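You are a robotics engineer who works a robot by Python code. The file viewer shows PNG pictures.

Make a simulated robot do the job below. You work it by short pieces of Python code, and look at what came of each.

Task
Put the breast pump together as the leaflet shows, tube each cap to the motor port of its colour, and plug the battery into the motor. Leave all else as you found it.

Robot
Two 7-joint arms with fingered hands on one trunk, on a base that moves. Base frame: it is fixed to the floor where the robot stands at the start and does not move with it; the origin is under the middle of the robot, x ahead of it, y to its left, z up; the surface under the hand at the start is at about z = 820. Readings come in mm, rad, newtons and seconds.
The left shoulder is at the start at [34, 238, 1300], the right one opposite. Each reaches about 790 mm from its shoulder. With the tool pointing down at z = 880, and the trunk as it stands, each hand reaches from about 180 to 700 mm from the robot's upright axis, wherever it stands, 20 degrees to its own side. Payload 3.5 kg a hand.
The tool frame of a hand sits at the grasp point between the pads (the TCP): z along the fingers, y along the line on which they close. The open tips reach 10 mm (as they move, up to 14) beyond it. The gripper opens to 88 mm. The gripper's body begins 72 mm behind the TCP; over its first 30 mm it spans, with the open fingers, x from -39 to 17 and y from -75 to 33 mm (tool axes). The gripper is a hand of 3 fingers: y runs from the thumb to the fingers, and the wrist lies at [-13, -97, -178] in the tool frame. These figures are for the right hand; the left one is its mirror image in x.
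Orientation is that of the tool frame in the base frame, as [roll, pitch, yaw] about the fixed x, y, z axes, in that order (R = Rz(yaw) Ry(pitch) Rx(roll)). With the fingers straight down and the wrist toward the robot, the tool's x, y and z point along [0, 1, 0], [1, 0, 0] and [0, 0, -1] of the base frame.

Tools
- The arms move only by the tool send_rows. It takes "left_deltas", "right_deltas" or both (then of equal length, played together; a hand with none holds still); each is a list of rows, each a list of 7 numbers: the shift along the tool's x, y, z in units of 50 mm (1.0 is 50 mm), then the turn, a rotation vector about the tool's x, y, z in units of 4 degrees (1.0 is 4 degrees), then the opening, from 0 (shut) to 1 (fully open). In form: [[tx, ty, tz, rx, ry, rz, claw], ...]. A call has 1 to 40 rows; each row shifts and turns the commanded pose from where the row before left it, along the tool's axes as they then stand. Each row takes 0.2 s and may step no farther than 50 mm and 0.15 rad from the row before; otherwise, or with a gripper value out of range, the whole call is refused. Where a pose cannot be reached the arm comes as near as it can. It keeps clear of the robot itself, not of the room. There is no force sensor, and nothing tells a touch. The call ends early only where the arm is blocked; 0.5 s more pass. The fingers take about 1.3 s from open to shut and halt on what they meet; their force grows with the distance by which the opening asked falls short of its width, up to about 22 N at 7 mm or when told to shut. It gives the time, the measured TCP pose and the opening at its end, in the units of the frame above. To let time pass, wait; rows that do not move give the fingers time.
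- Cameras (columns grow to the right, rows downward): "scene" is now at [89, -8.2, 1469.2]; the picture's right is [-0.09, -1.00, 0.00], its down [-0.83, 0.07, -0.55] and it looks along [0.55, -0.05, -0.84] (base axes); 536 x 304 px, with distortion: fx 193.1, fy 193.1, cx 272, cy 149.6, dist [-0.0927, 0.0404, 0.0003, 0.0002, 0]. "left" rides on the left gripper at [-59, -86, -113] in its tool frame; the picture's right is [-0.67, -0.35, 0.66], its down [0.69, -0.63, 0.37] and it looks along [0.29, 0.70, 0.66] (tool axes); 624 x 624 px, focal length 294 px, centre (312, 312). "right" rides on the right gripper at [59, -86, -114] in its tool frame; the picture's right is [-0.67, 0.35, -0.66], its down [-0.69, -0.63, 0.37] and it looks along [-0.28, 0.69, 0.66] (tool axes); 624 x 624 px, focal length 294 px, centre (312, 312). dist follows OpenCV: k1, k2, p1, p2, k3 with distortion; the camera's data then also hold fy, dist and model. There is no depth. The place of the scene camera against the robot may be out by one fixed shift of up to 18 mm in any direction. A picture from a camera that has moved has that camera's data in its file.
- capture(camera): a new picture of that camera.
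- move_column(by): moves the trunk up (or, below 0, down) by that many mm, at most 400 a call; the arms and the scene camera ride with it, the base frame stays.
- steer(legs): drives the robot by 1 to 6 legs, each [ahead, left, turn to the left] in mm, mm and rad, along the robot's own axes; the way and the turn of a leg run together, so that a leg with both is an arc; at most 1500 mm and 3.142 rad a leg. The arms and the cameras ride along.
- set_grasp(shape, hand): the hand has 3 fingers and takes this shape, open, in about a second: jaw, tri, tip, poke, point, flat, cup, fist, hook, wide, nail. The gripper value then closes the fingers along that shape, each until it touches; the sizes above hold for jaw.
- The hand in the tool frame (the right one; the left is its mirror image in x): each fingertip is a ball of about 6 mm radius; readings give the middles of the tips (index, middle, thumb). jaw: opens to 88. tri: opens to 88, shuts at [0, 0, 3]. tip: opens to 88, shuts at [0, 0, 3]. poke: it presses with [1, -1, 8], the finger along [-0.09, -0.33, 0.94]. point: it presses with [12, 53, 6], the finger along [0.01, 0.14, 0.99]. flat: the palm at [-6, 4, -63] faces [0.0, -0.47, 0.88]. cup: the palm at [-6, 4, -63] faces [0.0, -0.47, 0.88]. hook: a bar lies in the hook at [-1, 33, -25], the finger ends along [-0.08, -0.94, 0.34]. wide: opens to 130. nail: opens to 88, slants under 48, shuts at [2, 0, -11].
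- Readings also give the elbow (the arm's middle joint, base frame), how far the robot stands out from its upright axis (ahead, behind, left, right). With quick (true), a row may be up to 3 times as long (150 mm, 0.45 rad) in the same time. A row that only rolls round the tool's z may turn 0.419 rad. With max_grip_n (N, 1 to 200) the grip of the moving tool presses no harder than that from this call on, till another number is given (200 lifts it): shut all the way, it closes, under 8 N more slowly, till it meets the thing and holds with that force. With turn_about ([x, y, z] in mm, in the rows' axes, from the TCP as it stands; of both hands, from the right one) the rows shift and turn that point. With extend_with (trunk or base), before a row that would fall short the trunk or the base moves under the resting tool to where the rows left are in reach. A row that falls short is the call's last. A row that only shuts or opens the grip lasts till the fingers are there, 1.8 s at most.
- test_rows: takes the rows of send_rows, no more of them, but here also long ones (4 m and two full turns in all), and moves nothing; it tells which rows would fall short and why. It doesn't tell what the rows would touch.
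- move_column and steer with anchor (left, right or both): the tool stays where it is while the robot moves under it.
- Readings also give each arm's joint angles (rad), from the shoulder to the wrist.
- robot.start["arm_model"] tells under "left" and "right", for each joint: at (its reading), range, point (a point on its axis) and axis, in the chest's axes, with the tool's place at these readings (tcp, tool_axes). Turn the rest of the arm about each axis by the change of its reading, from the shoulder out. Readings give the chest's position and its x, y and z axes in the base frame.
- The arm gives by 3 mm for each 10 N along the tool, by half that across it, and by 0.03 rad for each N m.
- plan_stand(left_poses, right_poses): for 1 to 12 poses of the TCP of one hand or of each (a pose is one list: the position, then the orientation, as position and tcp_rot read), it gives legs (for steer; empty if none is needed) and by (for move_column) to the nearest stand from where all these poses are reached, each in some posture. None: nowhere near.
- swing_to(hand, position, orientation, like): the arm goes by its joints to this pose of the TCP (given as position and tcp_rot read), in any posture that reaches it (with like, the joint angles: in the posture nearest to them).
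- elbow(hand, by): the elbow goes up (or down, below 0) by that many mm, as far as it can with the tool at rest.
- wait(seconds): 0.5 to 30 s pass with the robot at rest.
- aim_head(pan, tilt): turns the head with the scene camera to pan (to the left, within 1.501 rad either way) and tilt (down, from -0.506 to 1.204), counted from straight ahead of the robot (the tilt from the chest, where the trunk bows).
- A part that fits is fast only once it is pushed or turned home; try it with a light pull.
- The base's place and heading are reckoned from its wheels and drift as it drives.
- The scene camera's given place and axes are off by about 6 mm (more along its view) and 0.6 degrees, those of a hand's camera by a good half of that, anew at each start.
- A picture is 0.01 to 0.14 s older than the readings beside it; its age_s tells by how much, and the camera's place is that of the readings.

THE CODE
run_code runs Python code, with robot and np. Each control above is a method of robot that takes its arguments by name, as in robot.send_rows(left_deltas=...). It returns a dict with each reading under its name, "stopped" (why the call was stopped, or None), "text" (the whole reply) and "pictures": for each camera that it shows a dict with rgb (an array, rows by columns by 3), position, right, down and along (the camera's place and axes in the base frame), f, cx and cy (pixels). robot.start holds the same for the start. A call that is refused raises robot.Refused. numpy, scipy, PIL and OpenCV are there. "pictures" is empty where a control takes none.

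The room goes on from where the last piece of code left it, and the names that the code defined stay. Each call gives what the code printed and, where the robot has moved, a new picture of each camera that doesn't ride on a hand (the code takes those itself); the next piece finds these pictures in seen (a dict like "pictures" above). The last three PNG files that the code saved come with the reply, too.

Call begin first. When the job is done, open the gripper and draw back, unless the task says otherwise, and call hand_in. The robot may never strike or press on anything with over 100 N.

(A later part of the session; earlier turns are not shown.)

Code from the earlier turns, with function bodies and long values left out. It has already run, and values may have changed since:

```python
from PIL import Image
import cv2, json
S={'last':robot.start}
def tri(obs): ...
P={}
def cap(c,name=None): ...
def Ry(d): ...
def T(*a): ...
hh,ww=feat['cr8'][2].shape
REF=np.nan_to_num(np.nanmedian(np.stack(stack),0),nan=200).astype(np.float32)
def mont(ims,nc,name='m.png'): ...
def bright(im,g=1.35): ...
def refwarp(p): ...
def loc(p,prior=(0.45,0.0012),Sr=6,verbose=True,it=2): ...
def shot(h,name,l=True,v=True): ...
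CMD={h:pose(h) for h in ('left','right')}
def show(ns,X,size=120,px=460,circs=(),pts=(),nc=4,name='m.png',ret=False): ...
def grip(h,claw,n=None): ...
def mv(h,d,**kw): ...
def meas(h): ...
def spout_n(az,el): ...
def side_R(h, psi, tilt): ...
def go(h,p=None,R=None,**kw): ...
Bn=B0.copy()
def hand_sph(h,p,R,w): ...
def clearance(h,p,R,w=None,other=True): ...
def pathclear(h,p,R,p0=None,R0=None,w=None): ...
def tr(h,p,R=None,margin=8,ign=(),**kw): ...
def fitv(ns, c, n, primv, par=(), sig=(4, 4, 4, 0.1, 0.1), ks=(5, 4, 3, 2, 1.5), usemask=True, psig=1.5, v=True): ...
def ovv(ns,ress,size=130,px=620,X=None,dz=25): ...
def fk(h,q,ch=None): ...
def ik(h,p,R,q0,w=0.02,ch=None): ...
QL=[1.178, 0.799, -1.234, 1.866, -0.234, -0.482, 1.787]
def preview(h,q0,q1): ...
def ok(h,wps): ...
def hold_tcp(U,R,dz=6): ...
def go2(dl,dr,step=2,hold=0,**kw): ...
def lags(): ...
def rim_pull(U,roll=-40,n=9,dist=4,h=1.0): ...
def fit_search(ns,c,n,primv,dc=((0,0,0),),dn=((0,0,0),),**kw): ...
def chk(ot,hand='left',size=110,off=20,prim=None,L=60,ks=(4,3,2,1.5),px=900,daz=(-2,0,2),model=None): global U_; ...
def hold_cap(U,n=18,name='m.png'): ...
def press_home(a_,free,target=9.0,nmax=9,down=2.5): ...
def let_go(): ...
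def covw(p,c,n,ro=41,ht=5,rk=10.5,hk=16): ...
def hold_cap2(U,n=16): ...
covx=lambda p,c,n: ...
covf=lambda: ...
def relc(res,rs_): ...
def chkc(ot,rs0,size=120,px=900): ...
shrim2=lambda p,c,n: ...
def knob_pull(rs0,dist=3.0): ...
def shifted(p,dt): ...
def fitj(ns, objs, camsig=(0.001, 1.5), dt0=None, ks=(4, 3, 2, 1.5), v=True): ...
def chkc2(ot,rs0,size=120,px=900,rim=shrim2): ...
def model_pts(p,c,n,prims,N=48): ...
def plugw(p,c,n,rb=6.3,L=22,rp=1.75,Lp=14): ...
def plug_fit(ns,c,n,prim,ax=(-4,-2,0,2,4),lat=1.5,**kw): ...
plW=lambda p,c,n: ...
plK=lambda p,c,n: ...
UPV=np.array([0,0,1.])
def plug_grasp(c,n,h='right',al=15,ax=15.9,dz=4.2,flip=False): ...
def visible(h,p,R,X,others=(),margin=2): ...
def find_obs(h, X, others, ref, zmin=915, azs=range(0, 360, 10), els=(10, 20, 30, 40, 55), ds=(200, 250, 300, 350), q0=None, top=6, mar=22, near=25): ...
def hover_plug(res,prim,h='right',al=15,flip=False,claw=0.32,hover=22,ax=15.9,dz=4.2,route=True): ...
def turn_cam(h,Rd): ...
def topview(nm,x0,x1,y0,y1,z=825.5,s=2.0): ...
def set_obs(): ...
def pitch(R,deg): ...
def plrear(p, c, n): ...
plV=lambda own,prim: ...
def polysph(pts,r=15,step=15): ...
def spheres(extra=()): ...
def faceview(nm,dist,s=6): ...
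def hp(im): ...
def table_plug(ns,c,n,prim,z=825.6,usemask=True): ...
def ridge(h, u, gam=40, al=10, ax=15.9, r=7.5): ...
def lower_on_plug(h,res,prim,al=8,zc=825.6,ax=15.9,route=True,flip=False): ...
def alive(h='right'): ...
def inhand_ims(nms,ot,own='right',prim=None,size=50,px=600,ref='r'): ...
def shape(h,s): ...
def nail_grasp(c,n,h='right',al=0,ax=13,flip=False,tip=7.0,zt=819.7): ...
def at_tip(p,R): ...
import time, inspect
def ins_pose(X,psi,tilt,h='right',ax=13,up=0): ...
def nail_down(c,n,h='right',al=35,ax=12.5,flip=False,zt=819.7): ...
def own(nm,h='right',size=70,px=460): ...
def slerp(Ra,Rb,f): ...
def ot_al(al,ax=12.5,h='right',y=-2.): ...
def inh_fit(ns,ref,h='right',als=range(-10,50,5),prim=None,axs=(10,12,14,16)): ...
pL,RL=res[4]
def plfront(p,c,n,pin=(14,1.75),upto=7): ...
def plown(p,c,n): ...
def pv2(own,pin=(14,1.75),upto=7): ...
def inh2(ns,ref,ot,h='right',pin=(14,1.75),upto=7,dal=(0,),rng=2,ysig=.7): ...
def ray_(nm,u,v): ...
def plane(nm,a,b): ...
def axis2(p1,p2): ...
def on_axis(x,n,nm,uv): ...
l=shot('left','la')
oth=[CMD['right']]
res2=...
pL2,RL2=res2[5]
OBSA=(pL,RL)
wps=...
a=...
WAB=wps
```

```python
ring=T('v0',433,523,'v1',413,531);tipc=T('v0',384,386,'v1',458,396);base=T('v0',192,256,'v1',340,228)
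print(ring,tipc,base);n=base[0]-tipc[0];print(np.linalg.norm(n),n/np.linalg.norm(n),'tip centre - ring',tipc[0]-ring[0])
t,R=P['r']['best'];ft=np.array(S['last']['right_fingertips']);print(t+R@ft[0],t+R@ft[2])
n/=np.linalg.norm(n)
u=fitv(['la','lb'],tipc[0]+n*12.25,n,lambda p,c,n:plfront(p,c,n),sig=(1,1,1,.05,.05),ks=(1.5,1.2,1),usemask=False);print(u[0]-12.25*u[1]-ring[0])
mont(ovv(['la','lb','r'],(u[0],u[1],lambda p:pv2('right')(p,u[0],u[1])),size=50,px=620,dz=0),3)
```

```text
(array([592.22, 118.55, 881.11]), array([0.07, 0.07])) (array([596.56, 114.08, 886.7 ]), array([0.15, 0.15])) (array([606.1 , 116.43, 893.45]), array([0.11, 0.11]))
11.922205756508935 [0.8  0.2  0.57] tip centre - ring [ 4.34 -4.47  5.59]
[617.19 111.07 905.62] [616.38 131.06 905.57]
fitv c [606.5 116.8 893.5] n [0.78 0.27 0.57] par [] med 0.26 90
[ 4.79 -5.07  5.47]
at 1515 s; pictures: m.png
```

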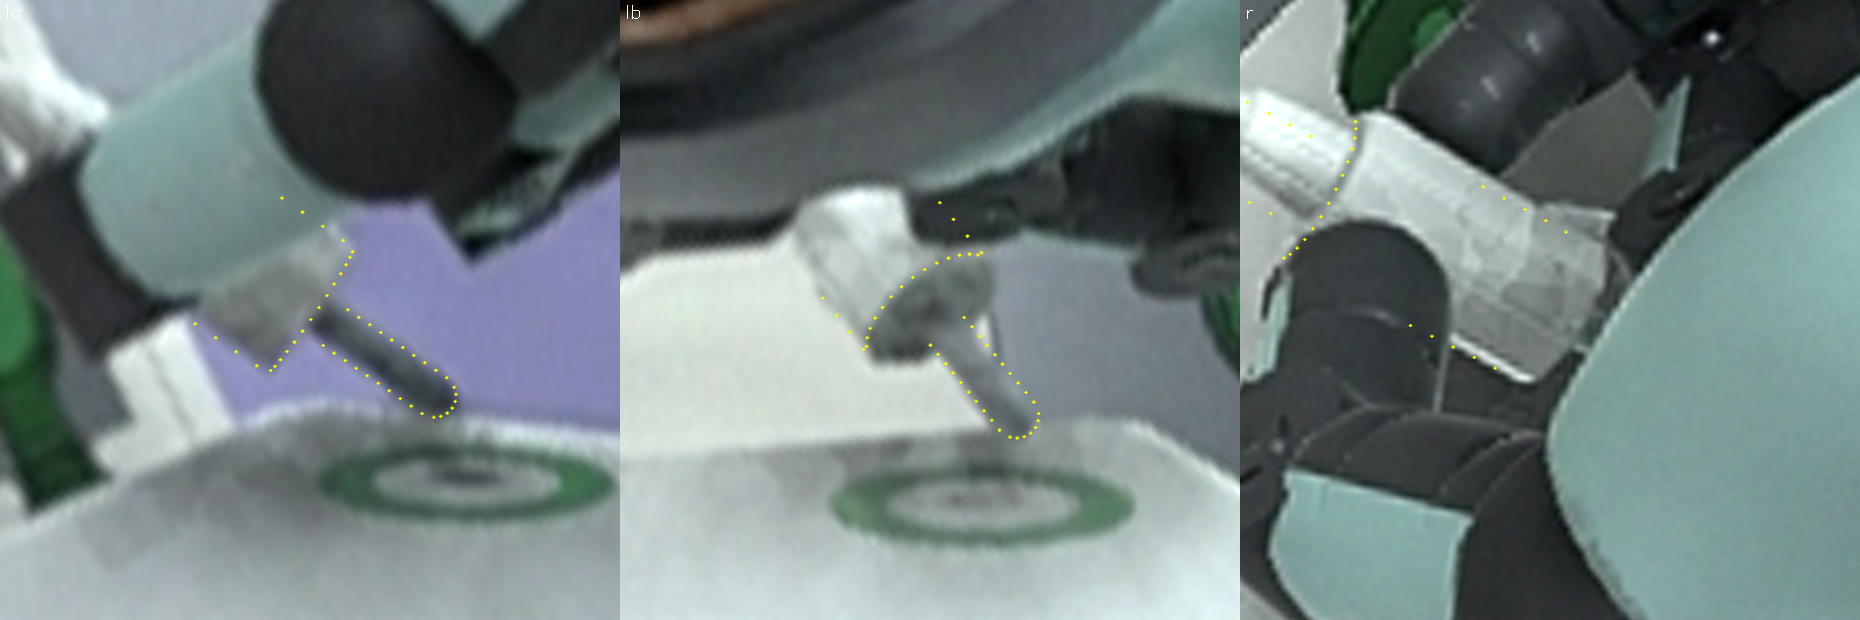

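```python
m0=meas('right')
def mvto(h,tgt,tol=.4,step=2,n=3):
    for i in range(n):
        e=np.array(tgt)-meas(h)
        if np.linalg.norm(e)<tol: break
        mv(h,e*(1 if i==0 else .8),step=step,q=True)
    print('at',np.round(meas(h)-tgt,1))
mvto('right',m0+[-4.2,4.6,-2.5])
lb=shot('left','lb1');print(S['last']['right_fingertips'])
ims=show(['lb1'],Bn[0]+[2,0,6],size=40,px=700,pts=[Bn[0],ring[0]+[0.2,0,3.1]],ret=True)
mont(ims,1)
```

```text
at [ 0.8 -0.9 -0.7]
loc 22 dt [ 0.1  -0.08 -0.79] dr [ 0.13 -0.01  0.03] rms 0.046
[[2.5, 7.9, -10.6], [-6.7, -1.4, -48.9], [2.4, -12.1, -10.7]]
at 1518 s; pictures: scene, m.png
```

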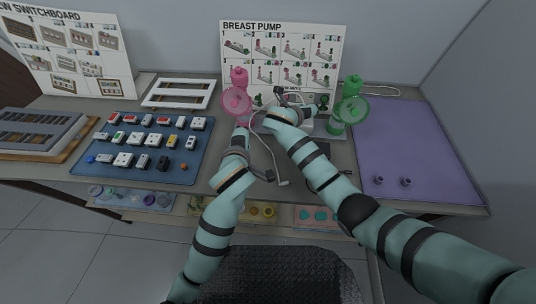

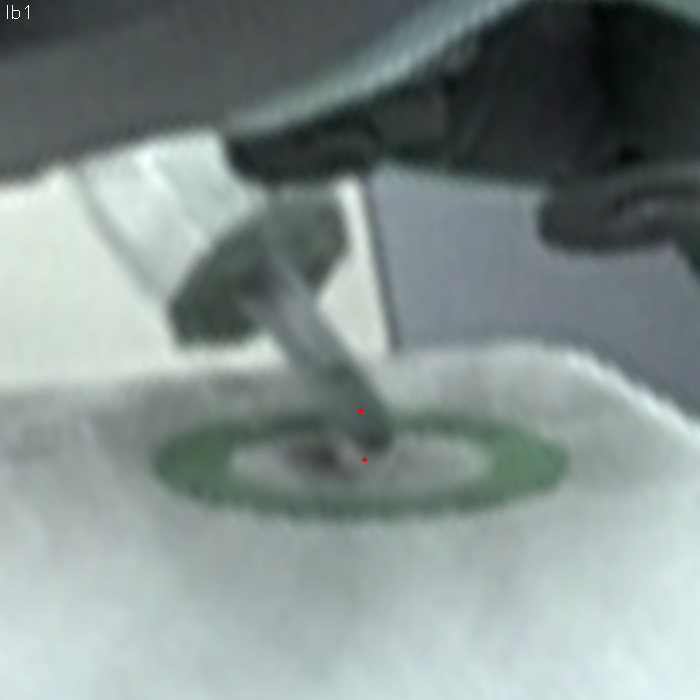

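```python
def toA():
    for w in WAB[-2::-1]+[OBSA]: go('left',*w,step=25,q=True)
def toB():
    for w in WAB: go('left',*w,step=25,q=True)
toA();la=shot('left','la1')
show(['la1','lb1'],Bn[0]+[2,0,6],size=40,px=700,nc=2,pts=[Bn[0]]);print(meas('right')-m0)
```

```text
loc 43 dt [-0.11 -0.48 -0.1 ] dr [-0.01 -0.    0.02] rms 0.033
[-4.    4.12 -2.08]
at 1524 s; pictures: scene, m.png
```

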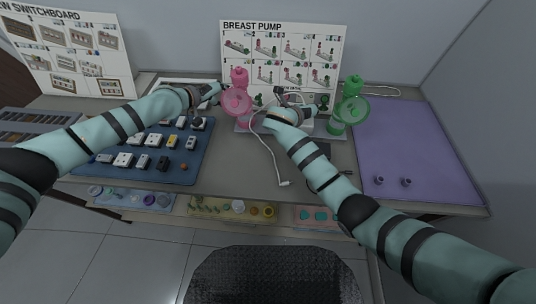

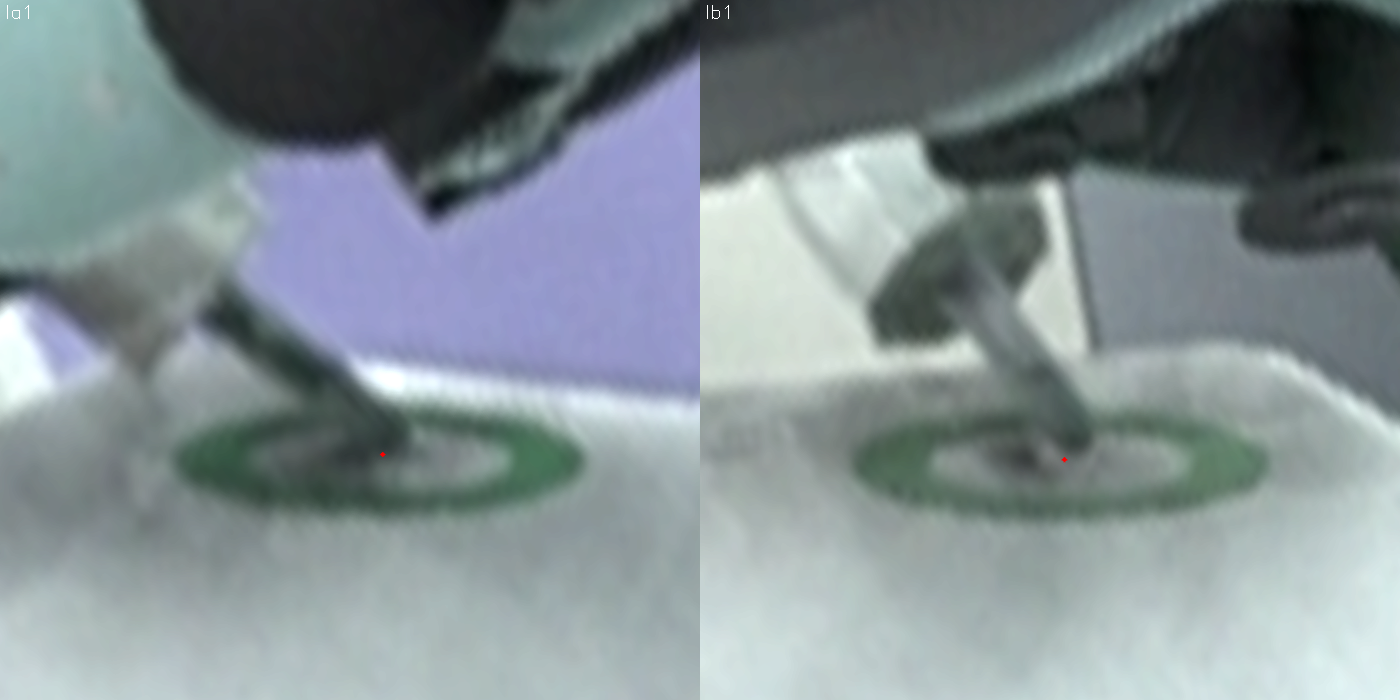

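```python
C0=CMD['right'][0].copy();rr=28.1
def arcp(th,pre=.6):
    t=np.radians(th);d=min(2.75*np.tan(t)-1.75/np.cos(t),5) if th<84 else 5
    t0=np.radians(35)
    return C0+np.array([-.5+(rr-pre)*np.cos(t)-rr*np.cos(t0),-3.5*(th-35)/55,-2-d+(rr-pre)*np.sin(t)-rr*np.sin(t0)])
ims=[]
def look(nm,X=None,size=50,px=460):
    shot('left',nm,l=False);return show([nm],Bn[0]+[4,0,10] if X is None else X,size=size,px=px,ret=True)
go('right',C0+[0,0,-2],step=1,q=True);ims+=look('a0')
for th in (35,42,50):
    go('right',arcp(th),step=1,q=True);ims+=look('a%d'%th);print(th,np.round(meas('right')-CMD['right'][0],1),S['last']['right_fingertips'],S['last']['right_width'])
mont(ims,4)
```

```text
35 [-0.6  0.4 -0.4] [[2.5, 7.9, -10.6], [-6.7, -1.4, -48.9], [2.6, -11.6, -10.4]] 8.2
42 [ 0.6  0.2 -1.7] [[2.1, 8.3, -11.1], [-6.7, -1.4, -48.9], [2.6, -11.6, -10.4]] 8.2
50 [ 0.3 -1.1 -0.9] [[3.3, 7.2, -10.9], [-6.7, -1.4, -48.9], [2.5, -11.3, -12.0]] 8.2
at 1528 s; pictures: scene, m.png
```

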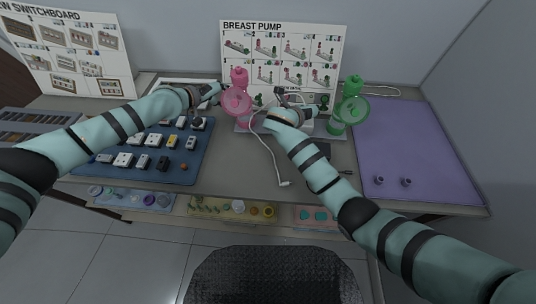

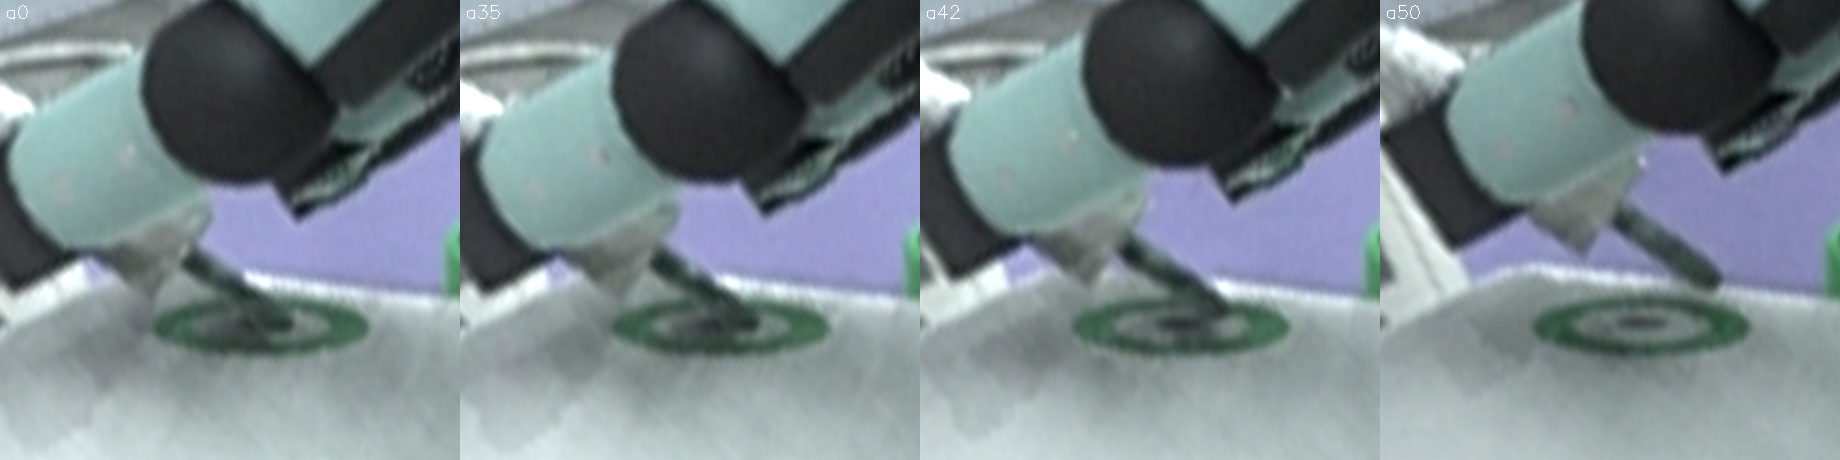

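```python
mv('right',[0,0,15],step=4,q=True)
wps=[at_tip([560,150,925],side_R('right',15,42)),at_tip([500,170,915],side_R('right',45,60)),at_tip([450,170,905],side_R('right',85,75))]
print(ok('right',wps))
for w in wps:
    tr('right',*w,step=10,rstep=4);print(S['last']['right_fingertips']);alive()
r=shot('right','r');sc_=cap('scene')
Image.fromarray(np.hstack([cv2.resize(bright(sc_['rgb'],1.3)[40:220,160:400],(832,624),interpolation=cv2.INTER_CUBIC),bright(r['rgb'],1.3)])).save('b.png')
```

```text
5 rows: every row is in reach
True
right [567.6 150.6 917.5] err [ 0.6 -1.3  0.8] [-0.1 -0.2  0.1] w 8.2 elb [201.3, 24.6, 942.3] t 1530.7
[[3.3, 7.2, -10.9], [-6.7, -1.4, -48.9], [2.5, -11.3, -12.0]]
right [505.1 173.8 903.7] err [ 2.   0.7 -1.1] [-0.  -0.4 -0.1] w 8.0 elb [190.5, -26.2, 931.7] t 1533.0
[[3.3, 7.2, -10.9], [-6.7, -1.4, -48.9], [2.5, -11.3, -12.0]]
right [450.3 171.5 893.2] err [ 0.1 -0.1 -0.8] [ 0.1  0.1 -0.1] w 7.9 elb [211.3, -110.5, 961.8] t 1535.7
[[3.3, 7.2, -10.9], [-6.7, -1.4, -48.9], [2.5, -11.3, -12.0]]
loc 99 dt [ 0.37  0.37 -0.32] dr [0.   0.05 0.05] rms 0.026
at 1536 s; pictures: scene, b.png
```

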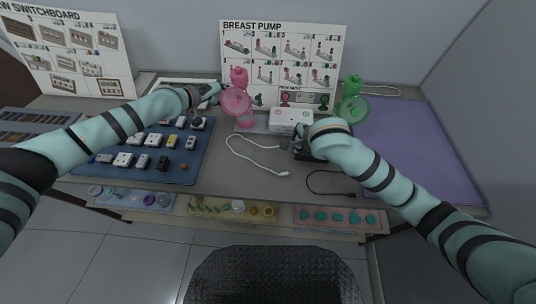

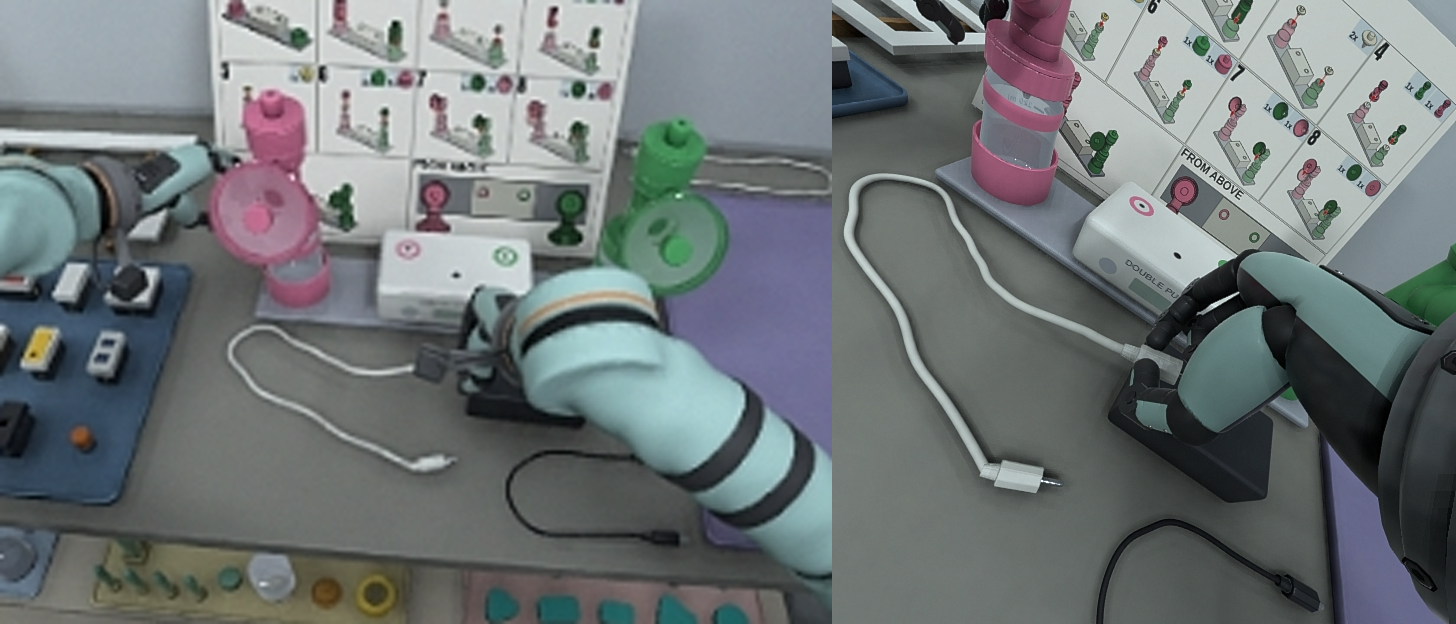

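```python
def along_R(t,roll,h,sgn=1):
    # tool x along sgn*t; roll 0 = from above, roll>0 = coming from the robot's side (fingers point +x)
    t=np.array(t,float);t/=np.linalg.norm(t);d=-UPV+t*t[2];d/=np.linalg.norm(d);f=np.cross(d,t)
    if f[0]<0:f=-f
    z=d*np.cos(np.radians(roll))+f*np.sin(np.radians(roll));x=t*sgn
    return np.c_[x,np.cross(z,x),z]
def hh(pl,Rl,wl,pr,Rr,wr):
    A,a=hand_sph('left',pl,Rl,wl);B,b=hand_sph('right',pr,Rr,wr);return (np.linalg.norm(A[:,None]-B[None],axis=2)-a[:,None]-b[None]).min()
qL=np.array(S['last']['left_joint angles']);qR=np.array(S['last']['right_joint angles'])
Pp=np.array([430,150,935.]);Rn=side_R('right',85,75);nailp=at_tip(Pp,Rn)
G=Pp+[8,85,-22];tt=np.array([.2,.9,-.38])
for roll in (0,20,40,60):
    R=along_R(tt,roll,'left');q,e=ik('left',G,R,QL);c=clearance('left',G,R,30,False);k=min(c,key=c.get)
    print('L roll',roll,'e%.2f'%e,np.round(q,1),np.round(fk('left',q)[2][3]),k,round(c[k]),'to nail hand',round(hh(G,R,30,*nailp,20)))
    o=[]
    for rr_ in (0,30,50):
        for al in (0,12):
            R2=along_R([.1,1,0],rr_,'right')@Ry(-al);p2=Pp+[0,-5,-10];q2,e2=ik('right',p2,R2,qR);o.append('%d/%d:%d e%.1f'%(rr_,al,hh(G,R,5,p2,R2,35),e2))
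    print('   ',o)
```

```text
L roll 0 e0.00 [ 1.3  0.8 -1.5  2.   0.8 -1.   2.1] [ 317.  606. 1161.] p 33 to nail hand 9
    ['0/0:-17 e0.0', '0/12:-29 e0.0', '30/0:32 e0.0', '30/12:20 e0.0', '50/0:67 e0.0', '50/12:50 e0.0']
L roll 20 e0.00 [ 0.9  0.7 -1.2  2.1  0.4 -1.3  2.1] [ 257.  615. 1037.] p 52 to nail hand 25
    ['0/0:4 e0.0', '0/12:-7 e0.0', '30/0:-13 e0.0', '30/12:-12 e0.0', '50/0:32 e0.0', '50/12:13 e0.0']
L roll 40 e0.00 [ 0.5  0.5 -1.1  2.1 -0.3 -1.3  2. ] [173. 589. 951.] p 66 to nail hand 59
    ['0/0:46 e0.0', '0/12:21 e0.0', '30/0:-27 e0.0', '30/12:-21 e0.0', '50/0:-14 e0.0', '50/12:-20 e0.0']
L roll 60 e0.00 [ 0.4  0.4 -1.1  1.9 -0.9 -1.3  2.3] [147. 564. 929.] table 40 to nail hand 64
    ['0/0:58 e0.0', '0/12:34 e0.0', '30/0:17 e0.0', '30/12:-3 e0.0', '50/0:-28 e0.0', '50/12:-19 e0.0']
at 1536 s; pictures: none, as the robot has not moved
```

```python
tr('right',*nailp,step=10);alive()
for w in WAB[:2]: go('left',*w,step=25,q=True)
RG=along_R(tt,50,'left');pre=G-RG[:,2]*55
wps=[(np.array([440,380,940.]),slerp(CMD['left'][1],RG,.5)),(pre+[0,50,0],RG),(pre,RG)]
print(ok('left',wps))
for w in wps: tr('left',*w,step=25,claw=.4)
l=shot('left','l');r=shot('right','r');print(S['last']['left_joint angles'])
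mont([bright(l['rgb'],1.3),bright(r['rgb'],1.3)],2,'a.png')
```

```text
right [431.4 151.  923. ] err [ 1.3 -0.6 -1. ] [ 0.3  0.1 -0.2] w 7.9 elb [202.6, -125.8, 965.1] t 1537.8
3 rows: every row is in reach
True
left [440.7 379.6 937. ] err [ 0.7 -0.4 -3. ] [-0.2  0.2 -0.1] w 34.6 elb [27.8, 605.6, 925.5] t 1542.2
left [401.4 307.8 942.1] err [ 1.7  0.5 -3.6] [-0.2 -0.1 -0. ] w 34.5 elb [-58.8, 460.6, 909.1] t 1544.1
left [400.7 257.5 944. ] err [ 0.9  0.2 -1.7] [-0.2 -0.1  0. ] w 34.5 elb [11.8, 524.4, 902.4] t 1545.7
Traceback (most recent call last):
  File "code251", line 7, in <module>
    l=shot('left','l');r=shot('right','r');print(S['last']['left_joint angles'])
  File "code16", line 14, in shot
    q2=loc(q,prior=S.get('prior',(0.6,0.0012)),Sr=S.get('Sr',6),verbose=v)
  File "code15", line 16, in loc
    M=refwarp(q)
  File "code15", line 7, in refwarp
    cs=np.array([[0,0],[ww,0],[ww,hh],[0,hh.__index__()]],float)
                                         ^^^^^^^^^^^^
AttributeError: 'function' object has no attribute '__index__'. Did you mean: '__code__'?
at 1546 s; pictures: scene
```

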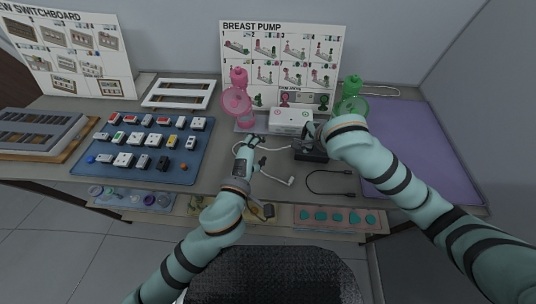

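```python
handgap=hh
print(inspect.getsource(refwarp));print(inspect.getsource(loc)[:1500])
import types,dis
used={}
def gl(co):
    s={i.argval for i in dis.get_instructions(co) if i.opname=='LOAD_GLOBAL'}
    for c in co.co_consts:
        if isinstance(c,types.CodeType): s|=gl(c)
    return s
for k,f in list(globals().items()):
    if isinstance(f,types.FunctionType) and f.__globals__ is globals():
        for g in gl(f.__code__):
            if g in globals() and not isinstance(globals()[g],(types.FunctionType,types.ModuleType,type)): used.setdefault(g,[]).append(k)
print({k:v[:3] for k,v in used.items()})
```

```text
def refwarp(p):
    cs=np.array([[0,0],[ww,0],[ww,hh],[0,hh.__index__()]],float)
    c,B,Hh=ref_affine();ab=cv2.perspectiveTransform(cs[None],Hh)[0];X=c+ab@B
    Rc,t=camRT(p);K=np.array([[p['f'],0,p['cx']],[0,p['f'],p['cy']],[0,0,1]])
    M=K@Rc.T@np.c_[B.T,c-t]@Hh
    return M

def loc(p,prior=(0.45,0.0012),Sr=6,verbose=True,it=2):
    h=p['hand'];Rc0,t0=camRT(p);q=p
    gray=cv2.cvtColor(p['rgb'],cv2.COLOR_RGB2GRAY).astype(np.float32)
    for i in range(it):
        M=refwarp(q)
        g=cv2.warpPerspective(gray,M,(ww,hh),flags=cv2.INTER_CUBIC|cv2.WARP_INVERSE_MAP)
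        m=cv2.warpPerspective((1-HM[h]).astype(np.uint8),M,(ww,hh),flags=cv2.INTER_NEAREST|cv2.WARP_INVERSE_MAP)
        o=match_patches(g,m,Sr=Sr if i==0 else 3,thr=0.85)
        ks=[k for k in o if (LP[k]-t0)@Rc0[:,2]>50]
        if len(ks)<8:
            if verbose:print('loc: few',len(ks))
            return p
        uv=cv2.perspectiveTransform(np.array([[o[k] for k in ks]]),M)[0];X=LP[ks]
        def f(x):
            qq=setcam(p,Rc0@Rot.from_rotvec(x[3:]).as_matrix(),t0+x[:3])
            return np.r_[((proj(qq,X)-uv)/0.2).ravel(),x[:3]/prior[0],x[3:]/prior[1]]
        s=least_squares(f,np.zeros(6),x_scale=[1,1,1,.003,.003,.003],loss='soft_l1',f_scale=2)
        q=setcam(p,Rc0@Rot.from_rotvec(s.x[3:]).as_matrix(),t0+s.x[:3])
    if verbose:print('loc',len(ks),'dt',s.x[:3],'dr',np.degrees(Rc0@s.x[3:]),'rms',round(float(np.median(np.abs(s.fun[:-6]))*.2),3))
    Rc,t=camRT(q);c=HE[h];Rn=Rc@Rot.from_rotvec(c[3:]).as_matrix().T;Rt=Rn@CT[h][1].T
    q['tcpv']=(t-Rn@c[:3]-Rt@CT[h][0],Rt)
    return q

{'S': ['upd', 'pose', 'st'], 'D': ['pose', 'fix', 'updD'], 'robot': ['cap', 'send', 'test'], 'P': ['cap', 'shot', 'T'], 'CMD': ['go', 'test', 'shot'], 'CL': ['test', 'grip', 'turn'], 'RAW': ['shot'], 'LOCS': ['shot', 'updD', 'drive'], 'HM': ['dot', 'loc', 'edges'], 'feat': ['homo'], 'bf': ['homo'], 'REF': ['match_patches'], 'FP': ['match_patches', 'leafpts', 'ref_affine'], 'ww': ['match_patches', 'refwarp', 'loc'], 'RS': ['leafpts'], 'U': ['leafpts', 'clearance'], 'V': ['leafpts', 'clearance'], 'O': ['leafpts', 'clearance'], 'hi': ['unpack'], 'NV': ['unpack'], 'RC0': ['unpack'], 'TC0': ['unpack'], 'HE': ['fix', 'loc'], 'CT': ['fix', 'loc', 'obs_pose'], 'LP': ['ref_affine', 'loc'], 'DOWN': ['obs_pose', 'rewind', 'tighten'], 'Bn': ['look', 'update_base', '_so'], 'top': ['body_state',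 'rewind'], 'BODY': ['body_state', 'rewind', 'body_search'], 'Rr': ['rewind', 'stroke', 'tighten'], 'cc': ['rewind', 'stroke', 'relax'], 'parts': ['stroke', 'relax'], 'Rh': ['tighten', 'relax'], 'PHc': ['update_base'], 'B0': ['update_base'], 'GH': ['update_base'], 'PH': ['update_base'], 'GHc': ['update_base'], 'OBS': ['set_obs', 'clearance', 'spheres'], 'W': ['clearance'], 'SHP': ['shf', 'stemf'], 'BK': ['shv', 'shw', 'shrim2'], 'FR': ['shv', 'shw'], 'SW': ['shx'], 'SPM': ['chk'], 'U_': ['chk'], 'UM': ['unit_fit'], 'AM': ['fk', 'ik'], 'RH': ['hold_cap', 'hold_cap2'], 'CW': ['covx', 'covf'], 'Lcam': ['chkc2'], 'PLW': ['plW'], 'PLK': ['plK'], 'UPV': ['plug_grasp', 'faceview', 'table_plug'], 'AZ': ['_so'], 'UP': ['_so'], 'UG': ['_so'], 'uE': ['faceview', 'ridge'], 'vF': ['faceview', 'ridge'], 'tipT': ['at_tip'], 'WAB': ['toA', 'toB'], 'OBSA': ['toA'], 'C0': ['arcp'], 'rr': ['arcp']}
at 1546 s; pictures: none, as the robot has not moved
```

```python
print(REF.shape,ww);hh=REF.shape[0]
l=shot('left','l');r=shot('right','r');print(S['last']['left_joint angles'])
mont([bright(l['rgb'],1.3),bright(r['rgb'],1.3)],2,'a.png')
```

```text
(594, 830) 830
loc 88 dt [-1.59 -0.79 -0.65] dr [ 0.09  0.   -0.03] rms 0.055
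loc 105 dt [-1.05  0.56  0.67] dr [ 0.02 -0.02  0.07] rms 0.023
[-0.049, 0.244, -0.749, 2.21, -0.684, -0.798, 1.491]
at 1546 s; pictures: a.png
```

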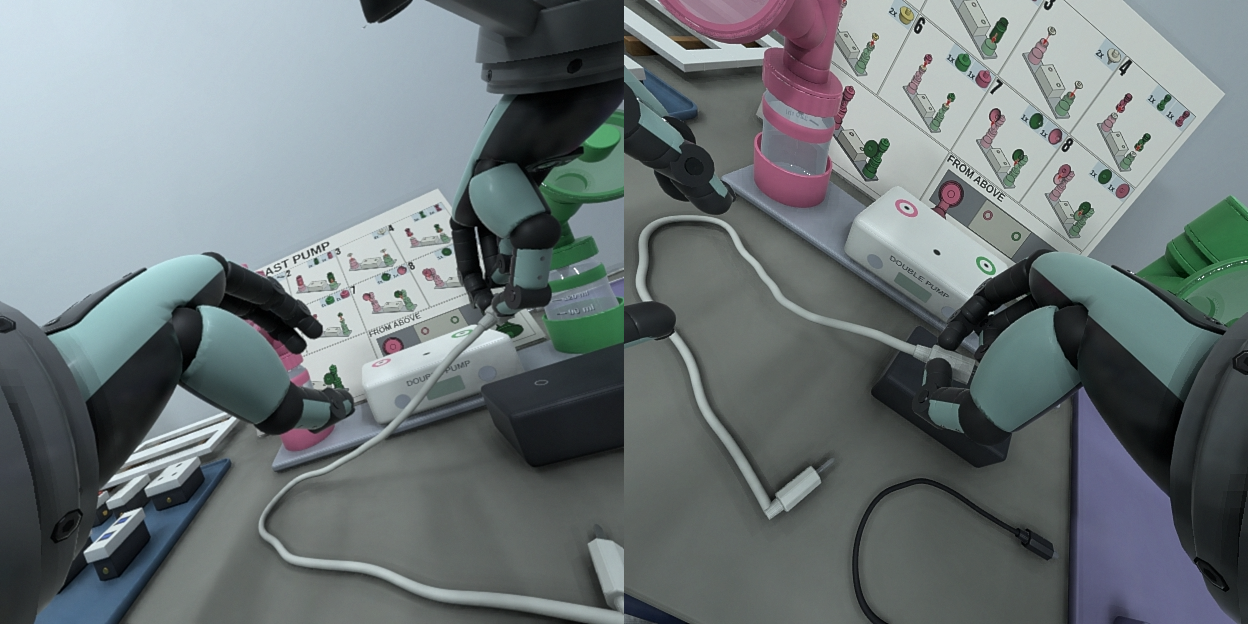

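```python
def curve3(na,pa,nb,pb):
    pb=np.array(pb,float);dn=np.vstack([np.linspace(pb[i],pb[i+1],40) for i in range(len(pb)-1)]);out=[]
    for a in pa:
        rs=[tri([(P[na],*a),(P[nb],*b)]) for b in dn];k=int(np.argmin([x[1].max() for x in rs]));out.append(rs[k][0])
        print(np.round(rs[k][0],1),np.round(rs[k][1].max(),2),k)
    return np.array(out)
cv_=curve3('l',[(478,330),(455,353),(432,380),(410,408),(385,433),(355,452),(325,468)],'r',[(295,352),(255,336),(215,325),(180,313),(157,297),(140,275),(118,250),(108,228)])
```

```text
[430.9 164.  922.1] 0.06 10
[434.  180.6 913.1] 0.02 42
[435.9 199.1 901.7] 0.03 76
[440.8 217.8 887.7] 0.06 110
[450.1 239.1 873.3] 0.1 151
[468.3 266.1 858.7] 0.13 201
[488.  297.2 844.2] 0.03 242
at 1546 s; pictures: none, as the robot has not moved
```

```python
G=cv_[3];tt=cv_[4]-cv_[2];tt/=np.linalg.norm(tt);RG=along_R(tt,50,'left');pg=G-RG@np.array([1,0,1.])
print(tt,{k:round(v) for k,v in clearance('left',pg,RG,35).items()},ok('left',[(pg-RG[:,2]*30,RG),(pg,RG)]))
tr('left',pg-RG[:,2]*30,RG,step=15);tr('left',pg,RG,step=6);mvto('left',pg,tol=1)
l=shot('left','l');r=shot('right','r');show(['l','r'],G,size=110,px=700,nc=2)
```

```text
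2 rows: every row is in reach
[ 0.28  0.78 -0.56] {'g': 172, 'p': 79, 'motor': 81, 'blue': 131, 'batt': 53, 'table': 42, 'wall': 607, 'leaf': 203, 'back': 389, 'other': 50} True
left [423.7 235.2 902.8] err [ 1.8 -0.2 -2. ] [-0.2 -0.2 -0.2] w 34.5 elb [25.9, 523.5, 900.1] t 1546.9
left [439.9 217.4 887.3] err [-0.1 -0.2 -1.5] [-0.1 -0.  -0.1] w 34.5 elb [37.6, 497.3, 900.6] t 1548.4
at [-0.5  0.7 -0.1]
loc 79 dt [-0.96 -0.06 -0.5 ] dr [ 0.05 -0.04  0.02] rms 0.054
loc 105 dt [-1.01  0.89  0.75] dr [ 0.01 -0.03  0.07] rms 0.024
at 1550 s; pictures: scene, m.png
```

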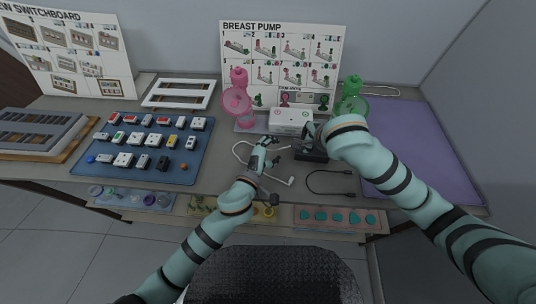

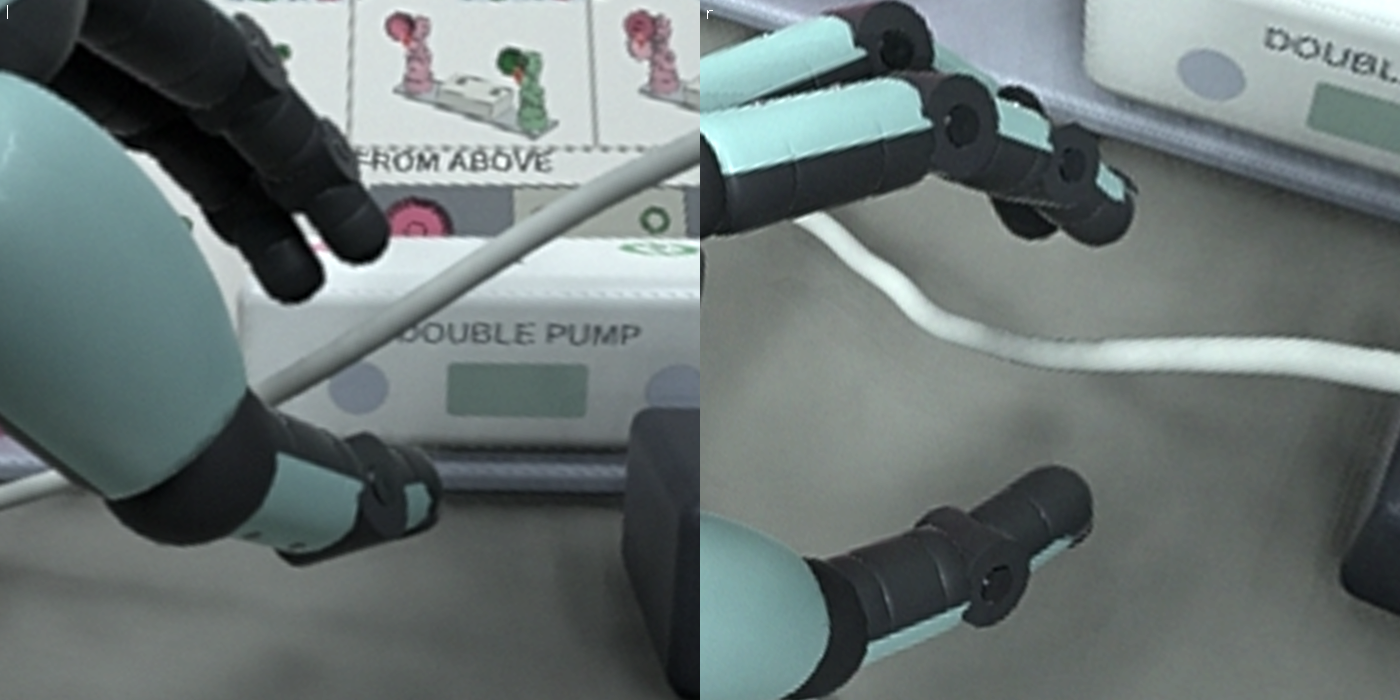

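```python
mv('left',RG[:,2]*1.5,step=2,q=True)
grip('left',0,7);grip('left',0,7)
l=shot('left','l',l=False);r=shot('right','r',l=False);show(['l','r'],G,size=80,px=700,nc=2);print(S['last']['right_fingertips'])
```

```text
grip left 0.1 [[-5.4, 4.2, 3.8], [10.0, 3.2, 4.3], [0.2, -8.0, 4.2]] None
grip left 0.1 [[-5.4, 4.2, 3.8], [10.0, 3.2, 4.3], [0.2, -8.0, 4.2]] None
[[3.3, 7.2, -10.9], [-6.7, -1.4, -48.9], [1.7, -12.4, -12.3]]
at 1554 s; pictures: scene, m.png
```

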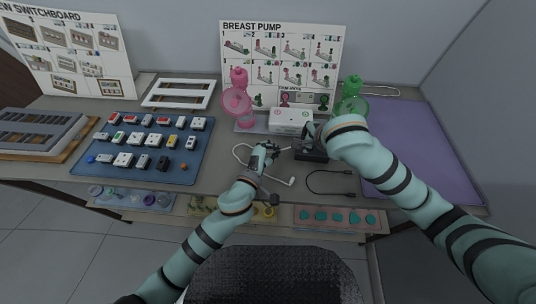

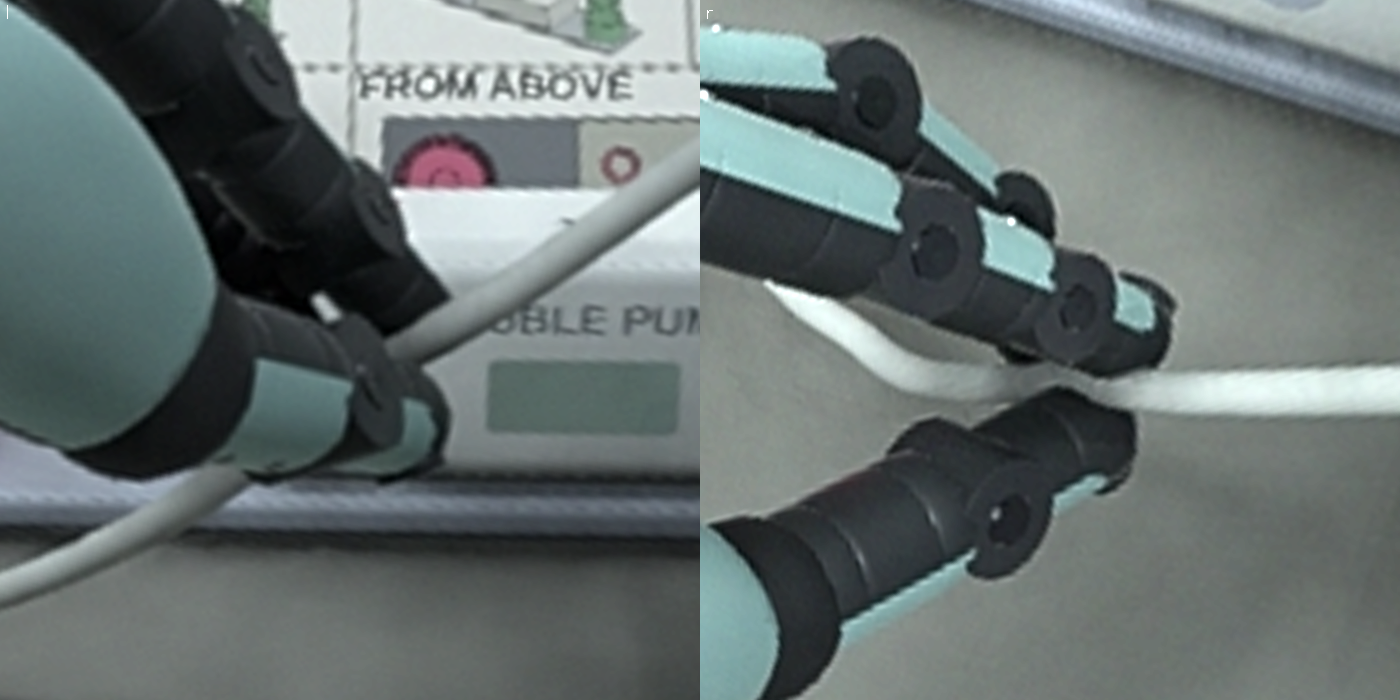

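```python
grip('right',0.4,12)
mv('right',-CMD['right'][1][:,2]*45,step=10)
shape('right','jaw');grip('right',.4)
l=shot('left','l');r=shot('right','r');show(['l','r'],[432,170,905],size=150,px=700,nc=2)
```

```text
grip right 35.4 [[0.6, 24.3, -11.3], [-6.8, -2.6, -39.1], [1.2, -24.4, -12.0]] None
right [430.1 138.8 966.4] err [ 0.9 -1.2 -1.1] [ 0.3  0.1 -0.2] w 35.4 elb [221.5, -123.5, 979.4] t 1557.7
jaw 82.8 [[5.9, 49.0, 2.5], [-9.6, 44.4, 3.8], [1.6, -49.3, 2.1]] None
grip right 35.6 [[4.9, 23.8, 3.1], [-8.7, 23.1, 3.2], [-0.4, -23.7, 3.3]] None
loc 89 dt [-0.9   0.05 -1.01] dr [ 0.13  0.   -0.02] rms 0.046
loc 122 dt [-0.83 -0.21  0.09] dr [ 0.03  0.01 -0.06] rms 0.023
at 1561 s; pictures: scene, m.png
```

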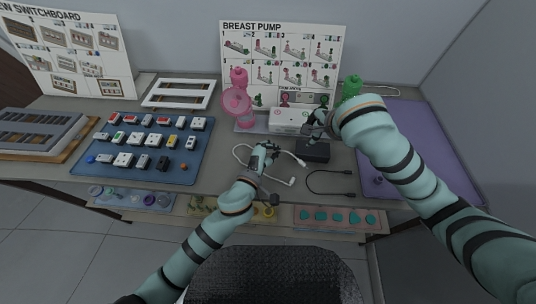

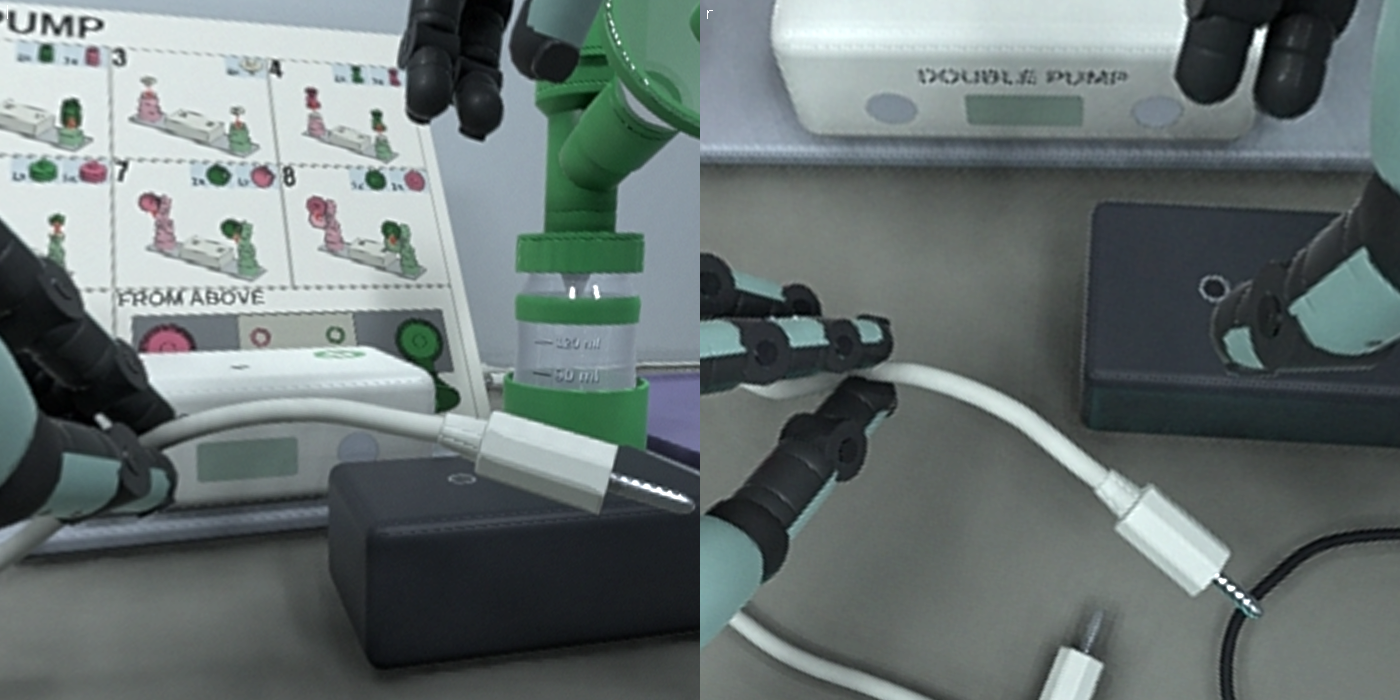

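```python
def plug_pts(tipa,rela,tipb,relb,ns=('l','r'),prim=None,L=14,rel=30,va='v0',vb='v1'):
    prim=prim or plW
    a=T(va,*tipa,vb,*tipb);b=T(va,*rela,vb,*relb);n=b[0]-a[0];print(a,b,np.linalg.norm(n));n/=np.linalg.norm(n)
    c=(a[0]+n*L+b[0]-n*rel)/2
    return fitv(list(ns),c,n,prim,sig=(1.5,1.5,1.5,.06,.06),ks=(3,2,1.5),usemask=False)
u=plug_pts((693,506),(442,428),(561,612),(403,482))
mont(ovv(['l','r'],u,size=70,px=700,dz=8),2)
def jaw_on(u,roll,al=10,h='right',s=11,deep=0.):
    c,n=u[0],u[1];R=along_R(n,roll,h,1 if h=='right' else -1)@Ry(-al if h=='right' else al)
    return c+n*s-R@np.array([-2. if h=='right' else 2.,0,3-deep]),R
for roll in (-30,-15,0,15,30):
    p,R=jaw_on(u,roll);c=clearance('right',p,R,35);k=min(c,key=c.get);q,e=ik('right',p,R,S['last']['right_joint angles']);print(roll,k,round(c[k]),round(c['other']),round(e,2),np.round(q,1))
```

```text
(array([377.71, 128.64, 883.56]), array([0.19, 0.19])) (array([405.76, 160.58, 892.99]), array([0.35, 0.35])) 43.547868808067705
fitv c [386.3 138.8 886.5] n [0.65 0.72 0.22] par [] med 0.27 145
-30 batt 25 58 0.0 [ 0.8  0.6 -0.8  2.   1.7 -2.3  2.7]
-15 batt 28 55 0.0 [ 0.3 -0.2 -0.4  2.   0.8 -2.8  2.2]
0 batt 33 39 0.0 [ 0.3 -0.1 -0.6  2.   0.6 -2.7  2.3]
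15 other 10 10 0.0 [ 0.4 -0.  -0.8  2.   0.4 -2.7  2.4]
30 other -24 -24 0.0 [ 0.4  0.  -0.9  1.8  0.1 -2.7  2.6]
at 1561 s; pictures: m.png
```

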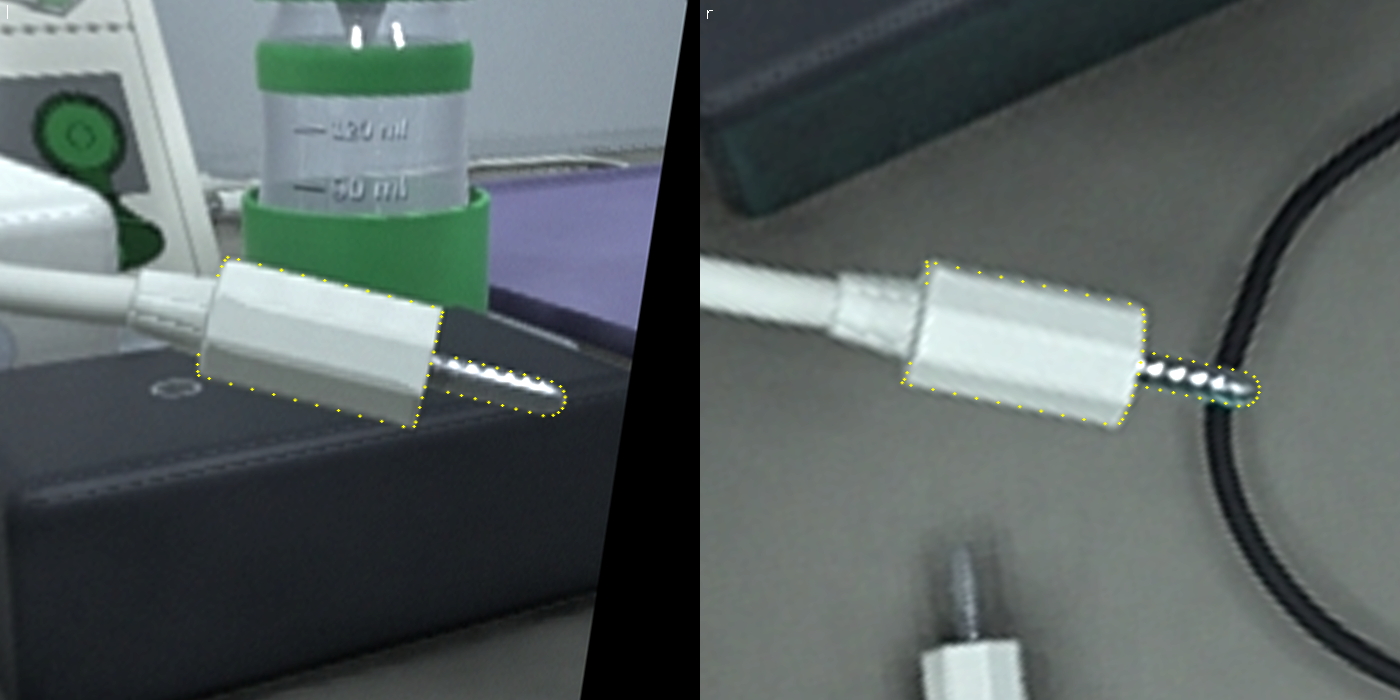

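```python
p,R=jaw_on(u,-5,al=12,deep=.7)
pre_=p-R[:,2]*35
print(ok('right',[(pre_,R),(p,R)]),pathclear('right',pre_,R,w=36))
tr('right',pre_,R,step=12,rstep=5,claw=.33)
l=shot('left','l');r=shot('right','r')
u=fitv(['l','r'],u[0],u[1],plW,sig=(1.5,1.5,1.5,.06,.06),ks=(3,2,1.5))
p,R=jaw_on(u,-5,al=12,deep=.7);print(S['last']['right_joint angles'])
mont(ovv(['l','r'],u,size=90,px=700,dz=8),2)
```

```text
3 rows: right hand would fall short: row 2, 3 (row 2: joint 6, 7 at its end (1 is at the shoulder); short by 18.0 mm and 0.227 rad; another posture of the arm reaches the last pose; with extend_with the robot looks for a place from which the rows are in reach)
False {'g': 58, 'p': 128, 'motor': 115, 'blue': 261, 'batt': 59, 'table': 93, 'wall': 448, 'leaf': 239, 'back': 378, 'other': 63}
right [405.1 143.3 935.5] err [ 8.2 -2.6  9.4] [ 2.6 -2.3  7.6] w 28.3 elb [147.6, 51.7, 921.4] t 1562.6
!!SHORT ['chest position: [-3.1, 228.8, 1199.3]', 'chest axes: [[0.9961, 0.0086, -0.088], [-0.0086, 1.0, 0.0], [0.088, 0.0008, 0.9961]]', 'head pan, tilt: [0.0, 0.902]']
Traceback (most recent call last):
  File "code259", line 4, in <module>
    tr('right',pre_,R,step=12,rstep=5,claw=.33)
    ~~^^^^^^^^^^^^^^^^^^^^^^^^^^^^^^^^^^^^^^^^^
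  File "code92", line 39, in tr
    return go(h,p,R,**kw)
  File "code79", line 6, in go
    print('!!SHORT',r['text'].split('\n')[-3:]);CMD[h]=pose(h);raise RuntimeError('short')
                                                               ^^^^^^^^^^^^^^^^^^^^^^^^^^^
RuntimeError: short
at 1563 s; pictures: scene
```

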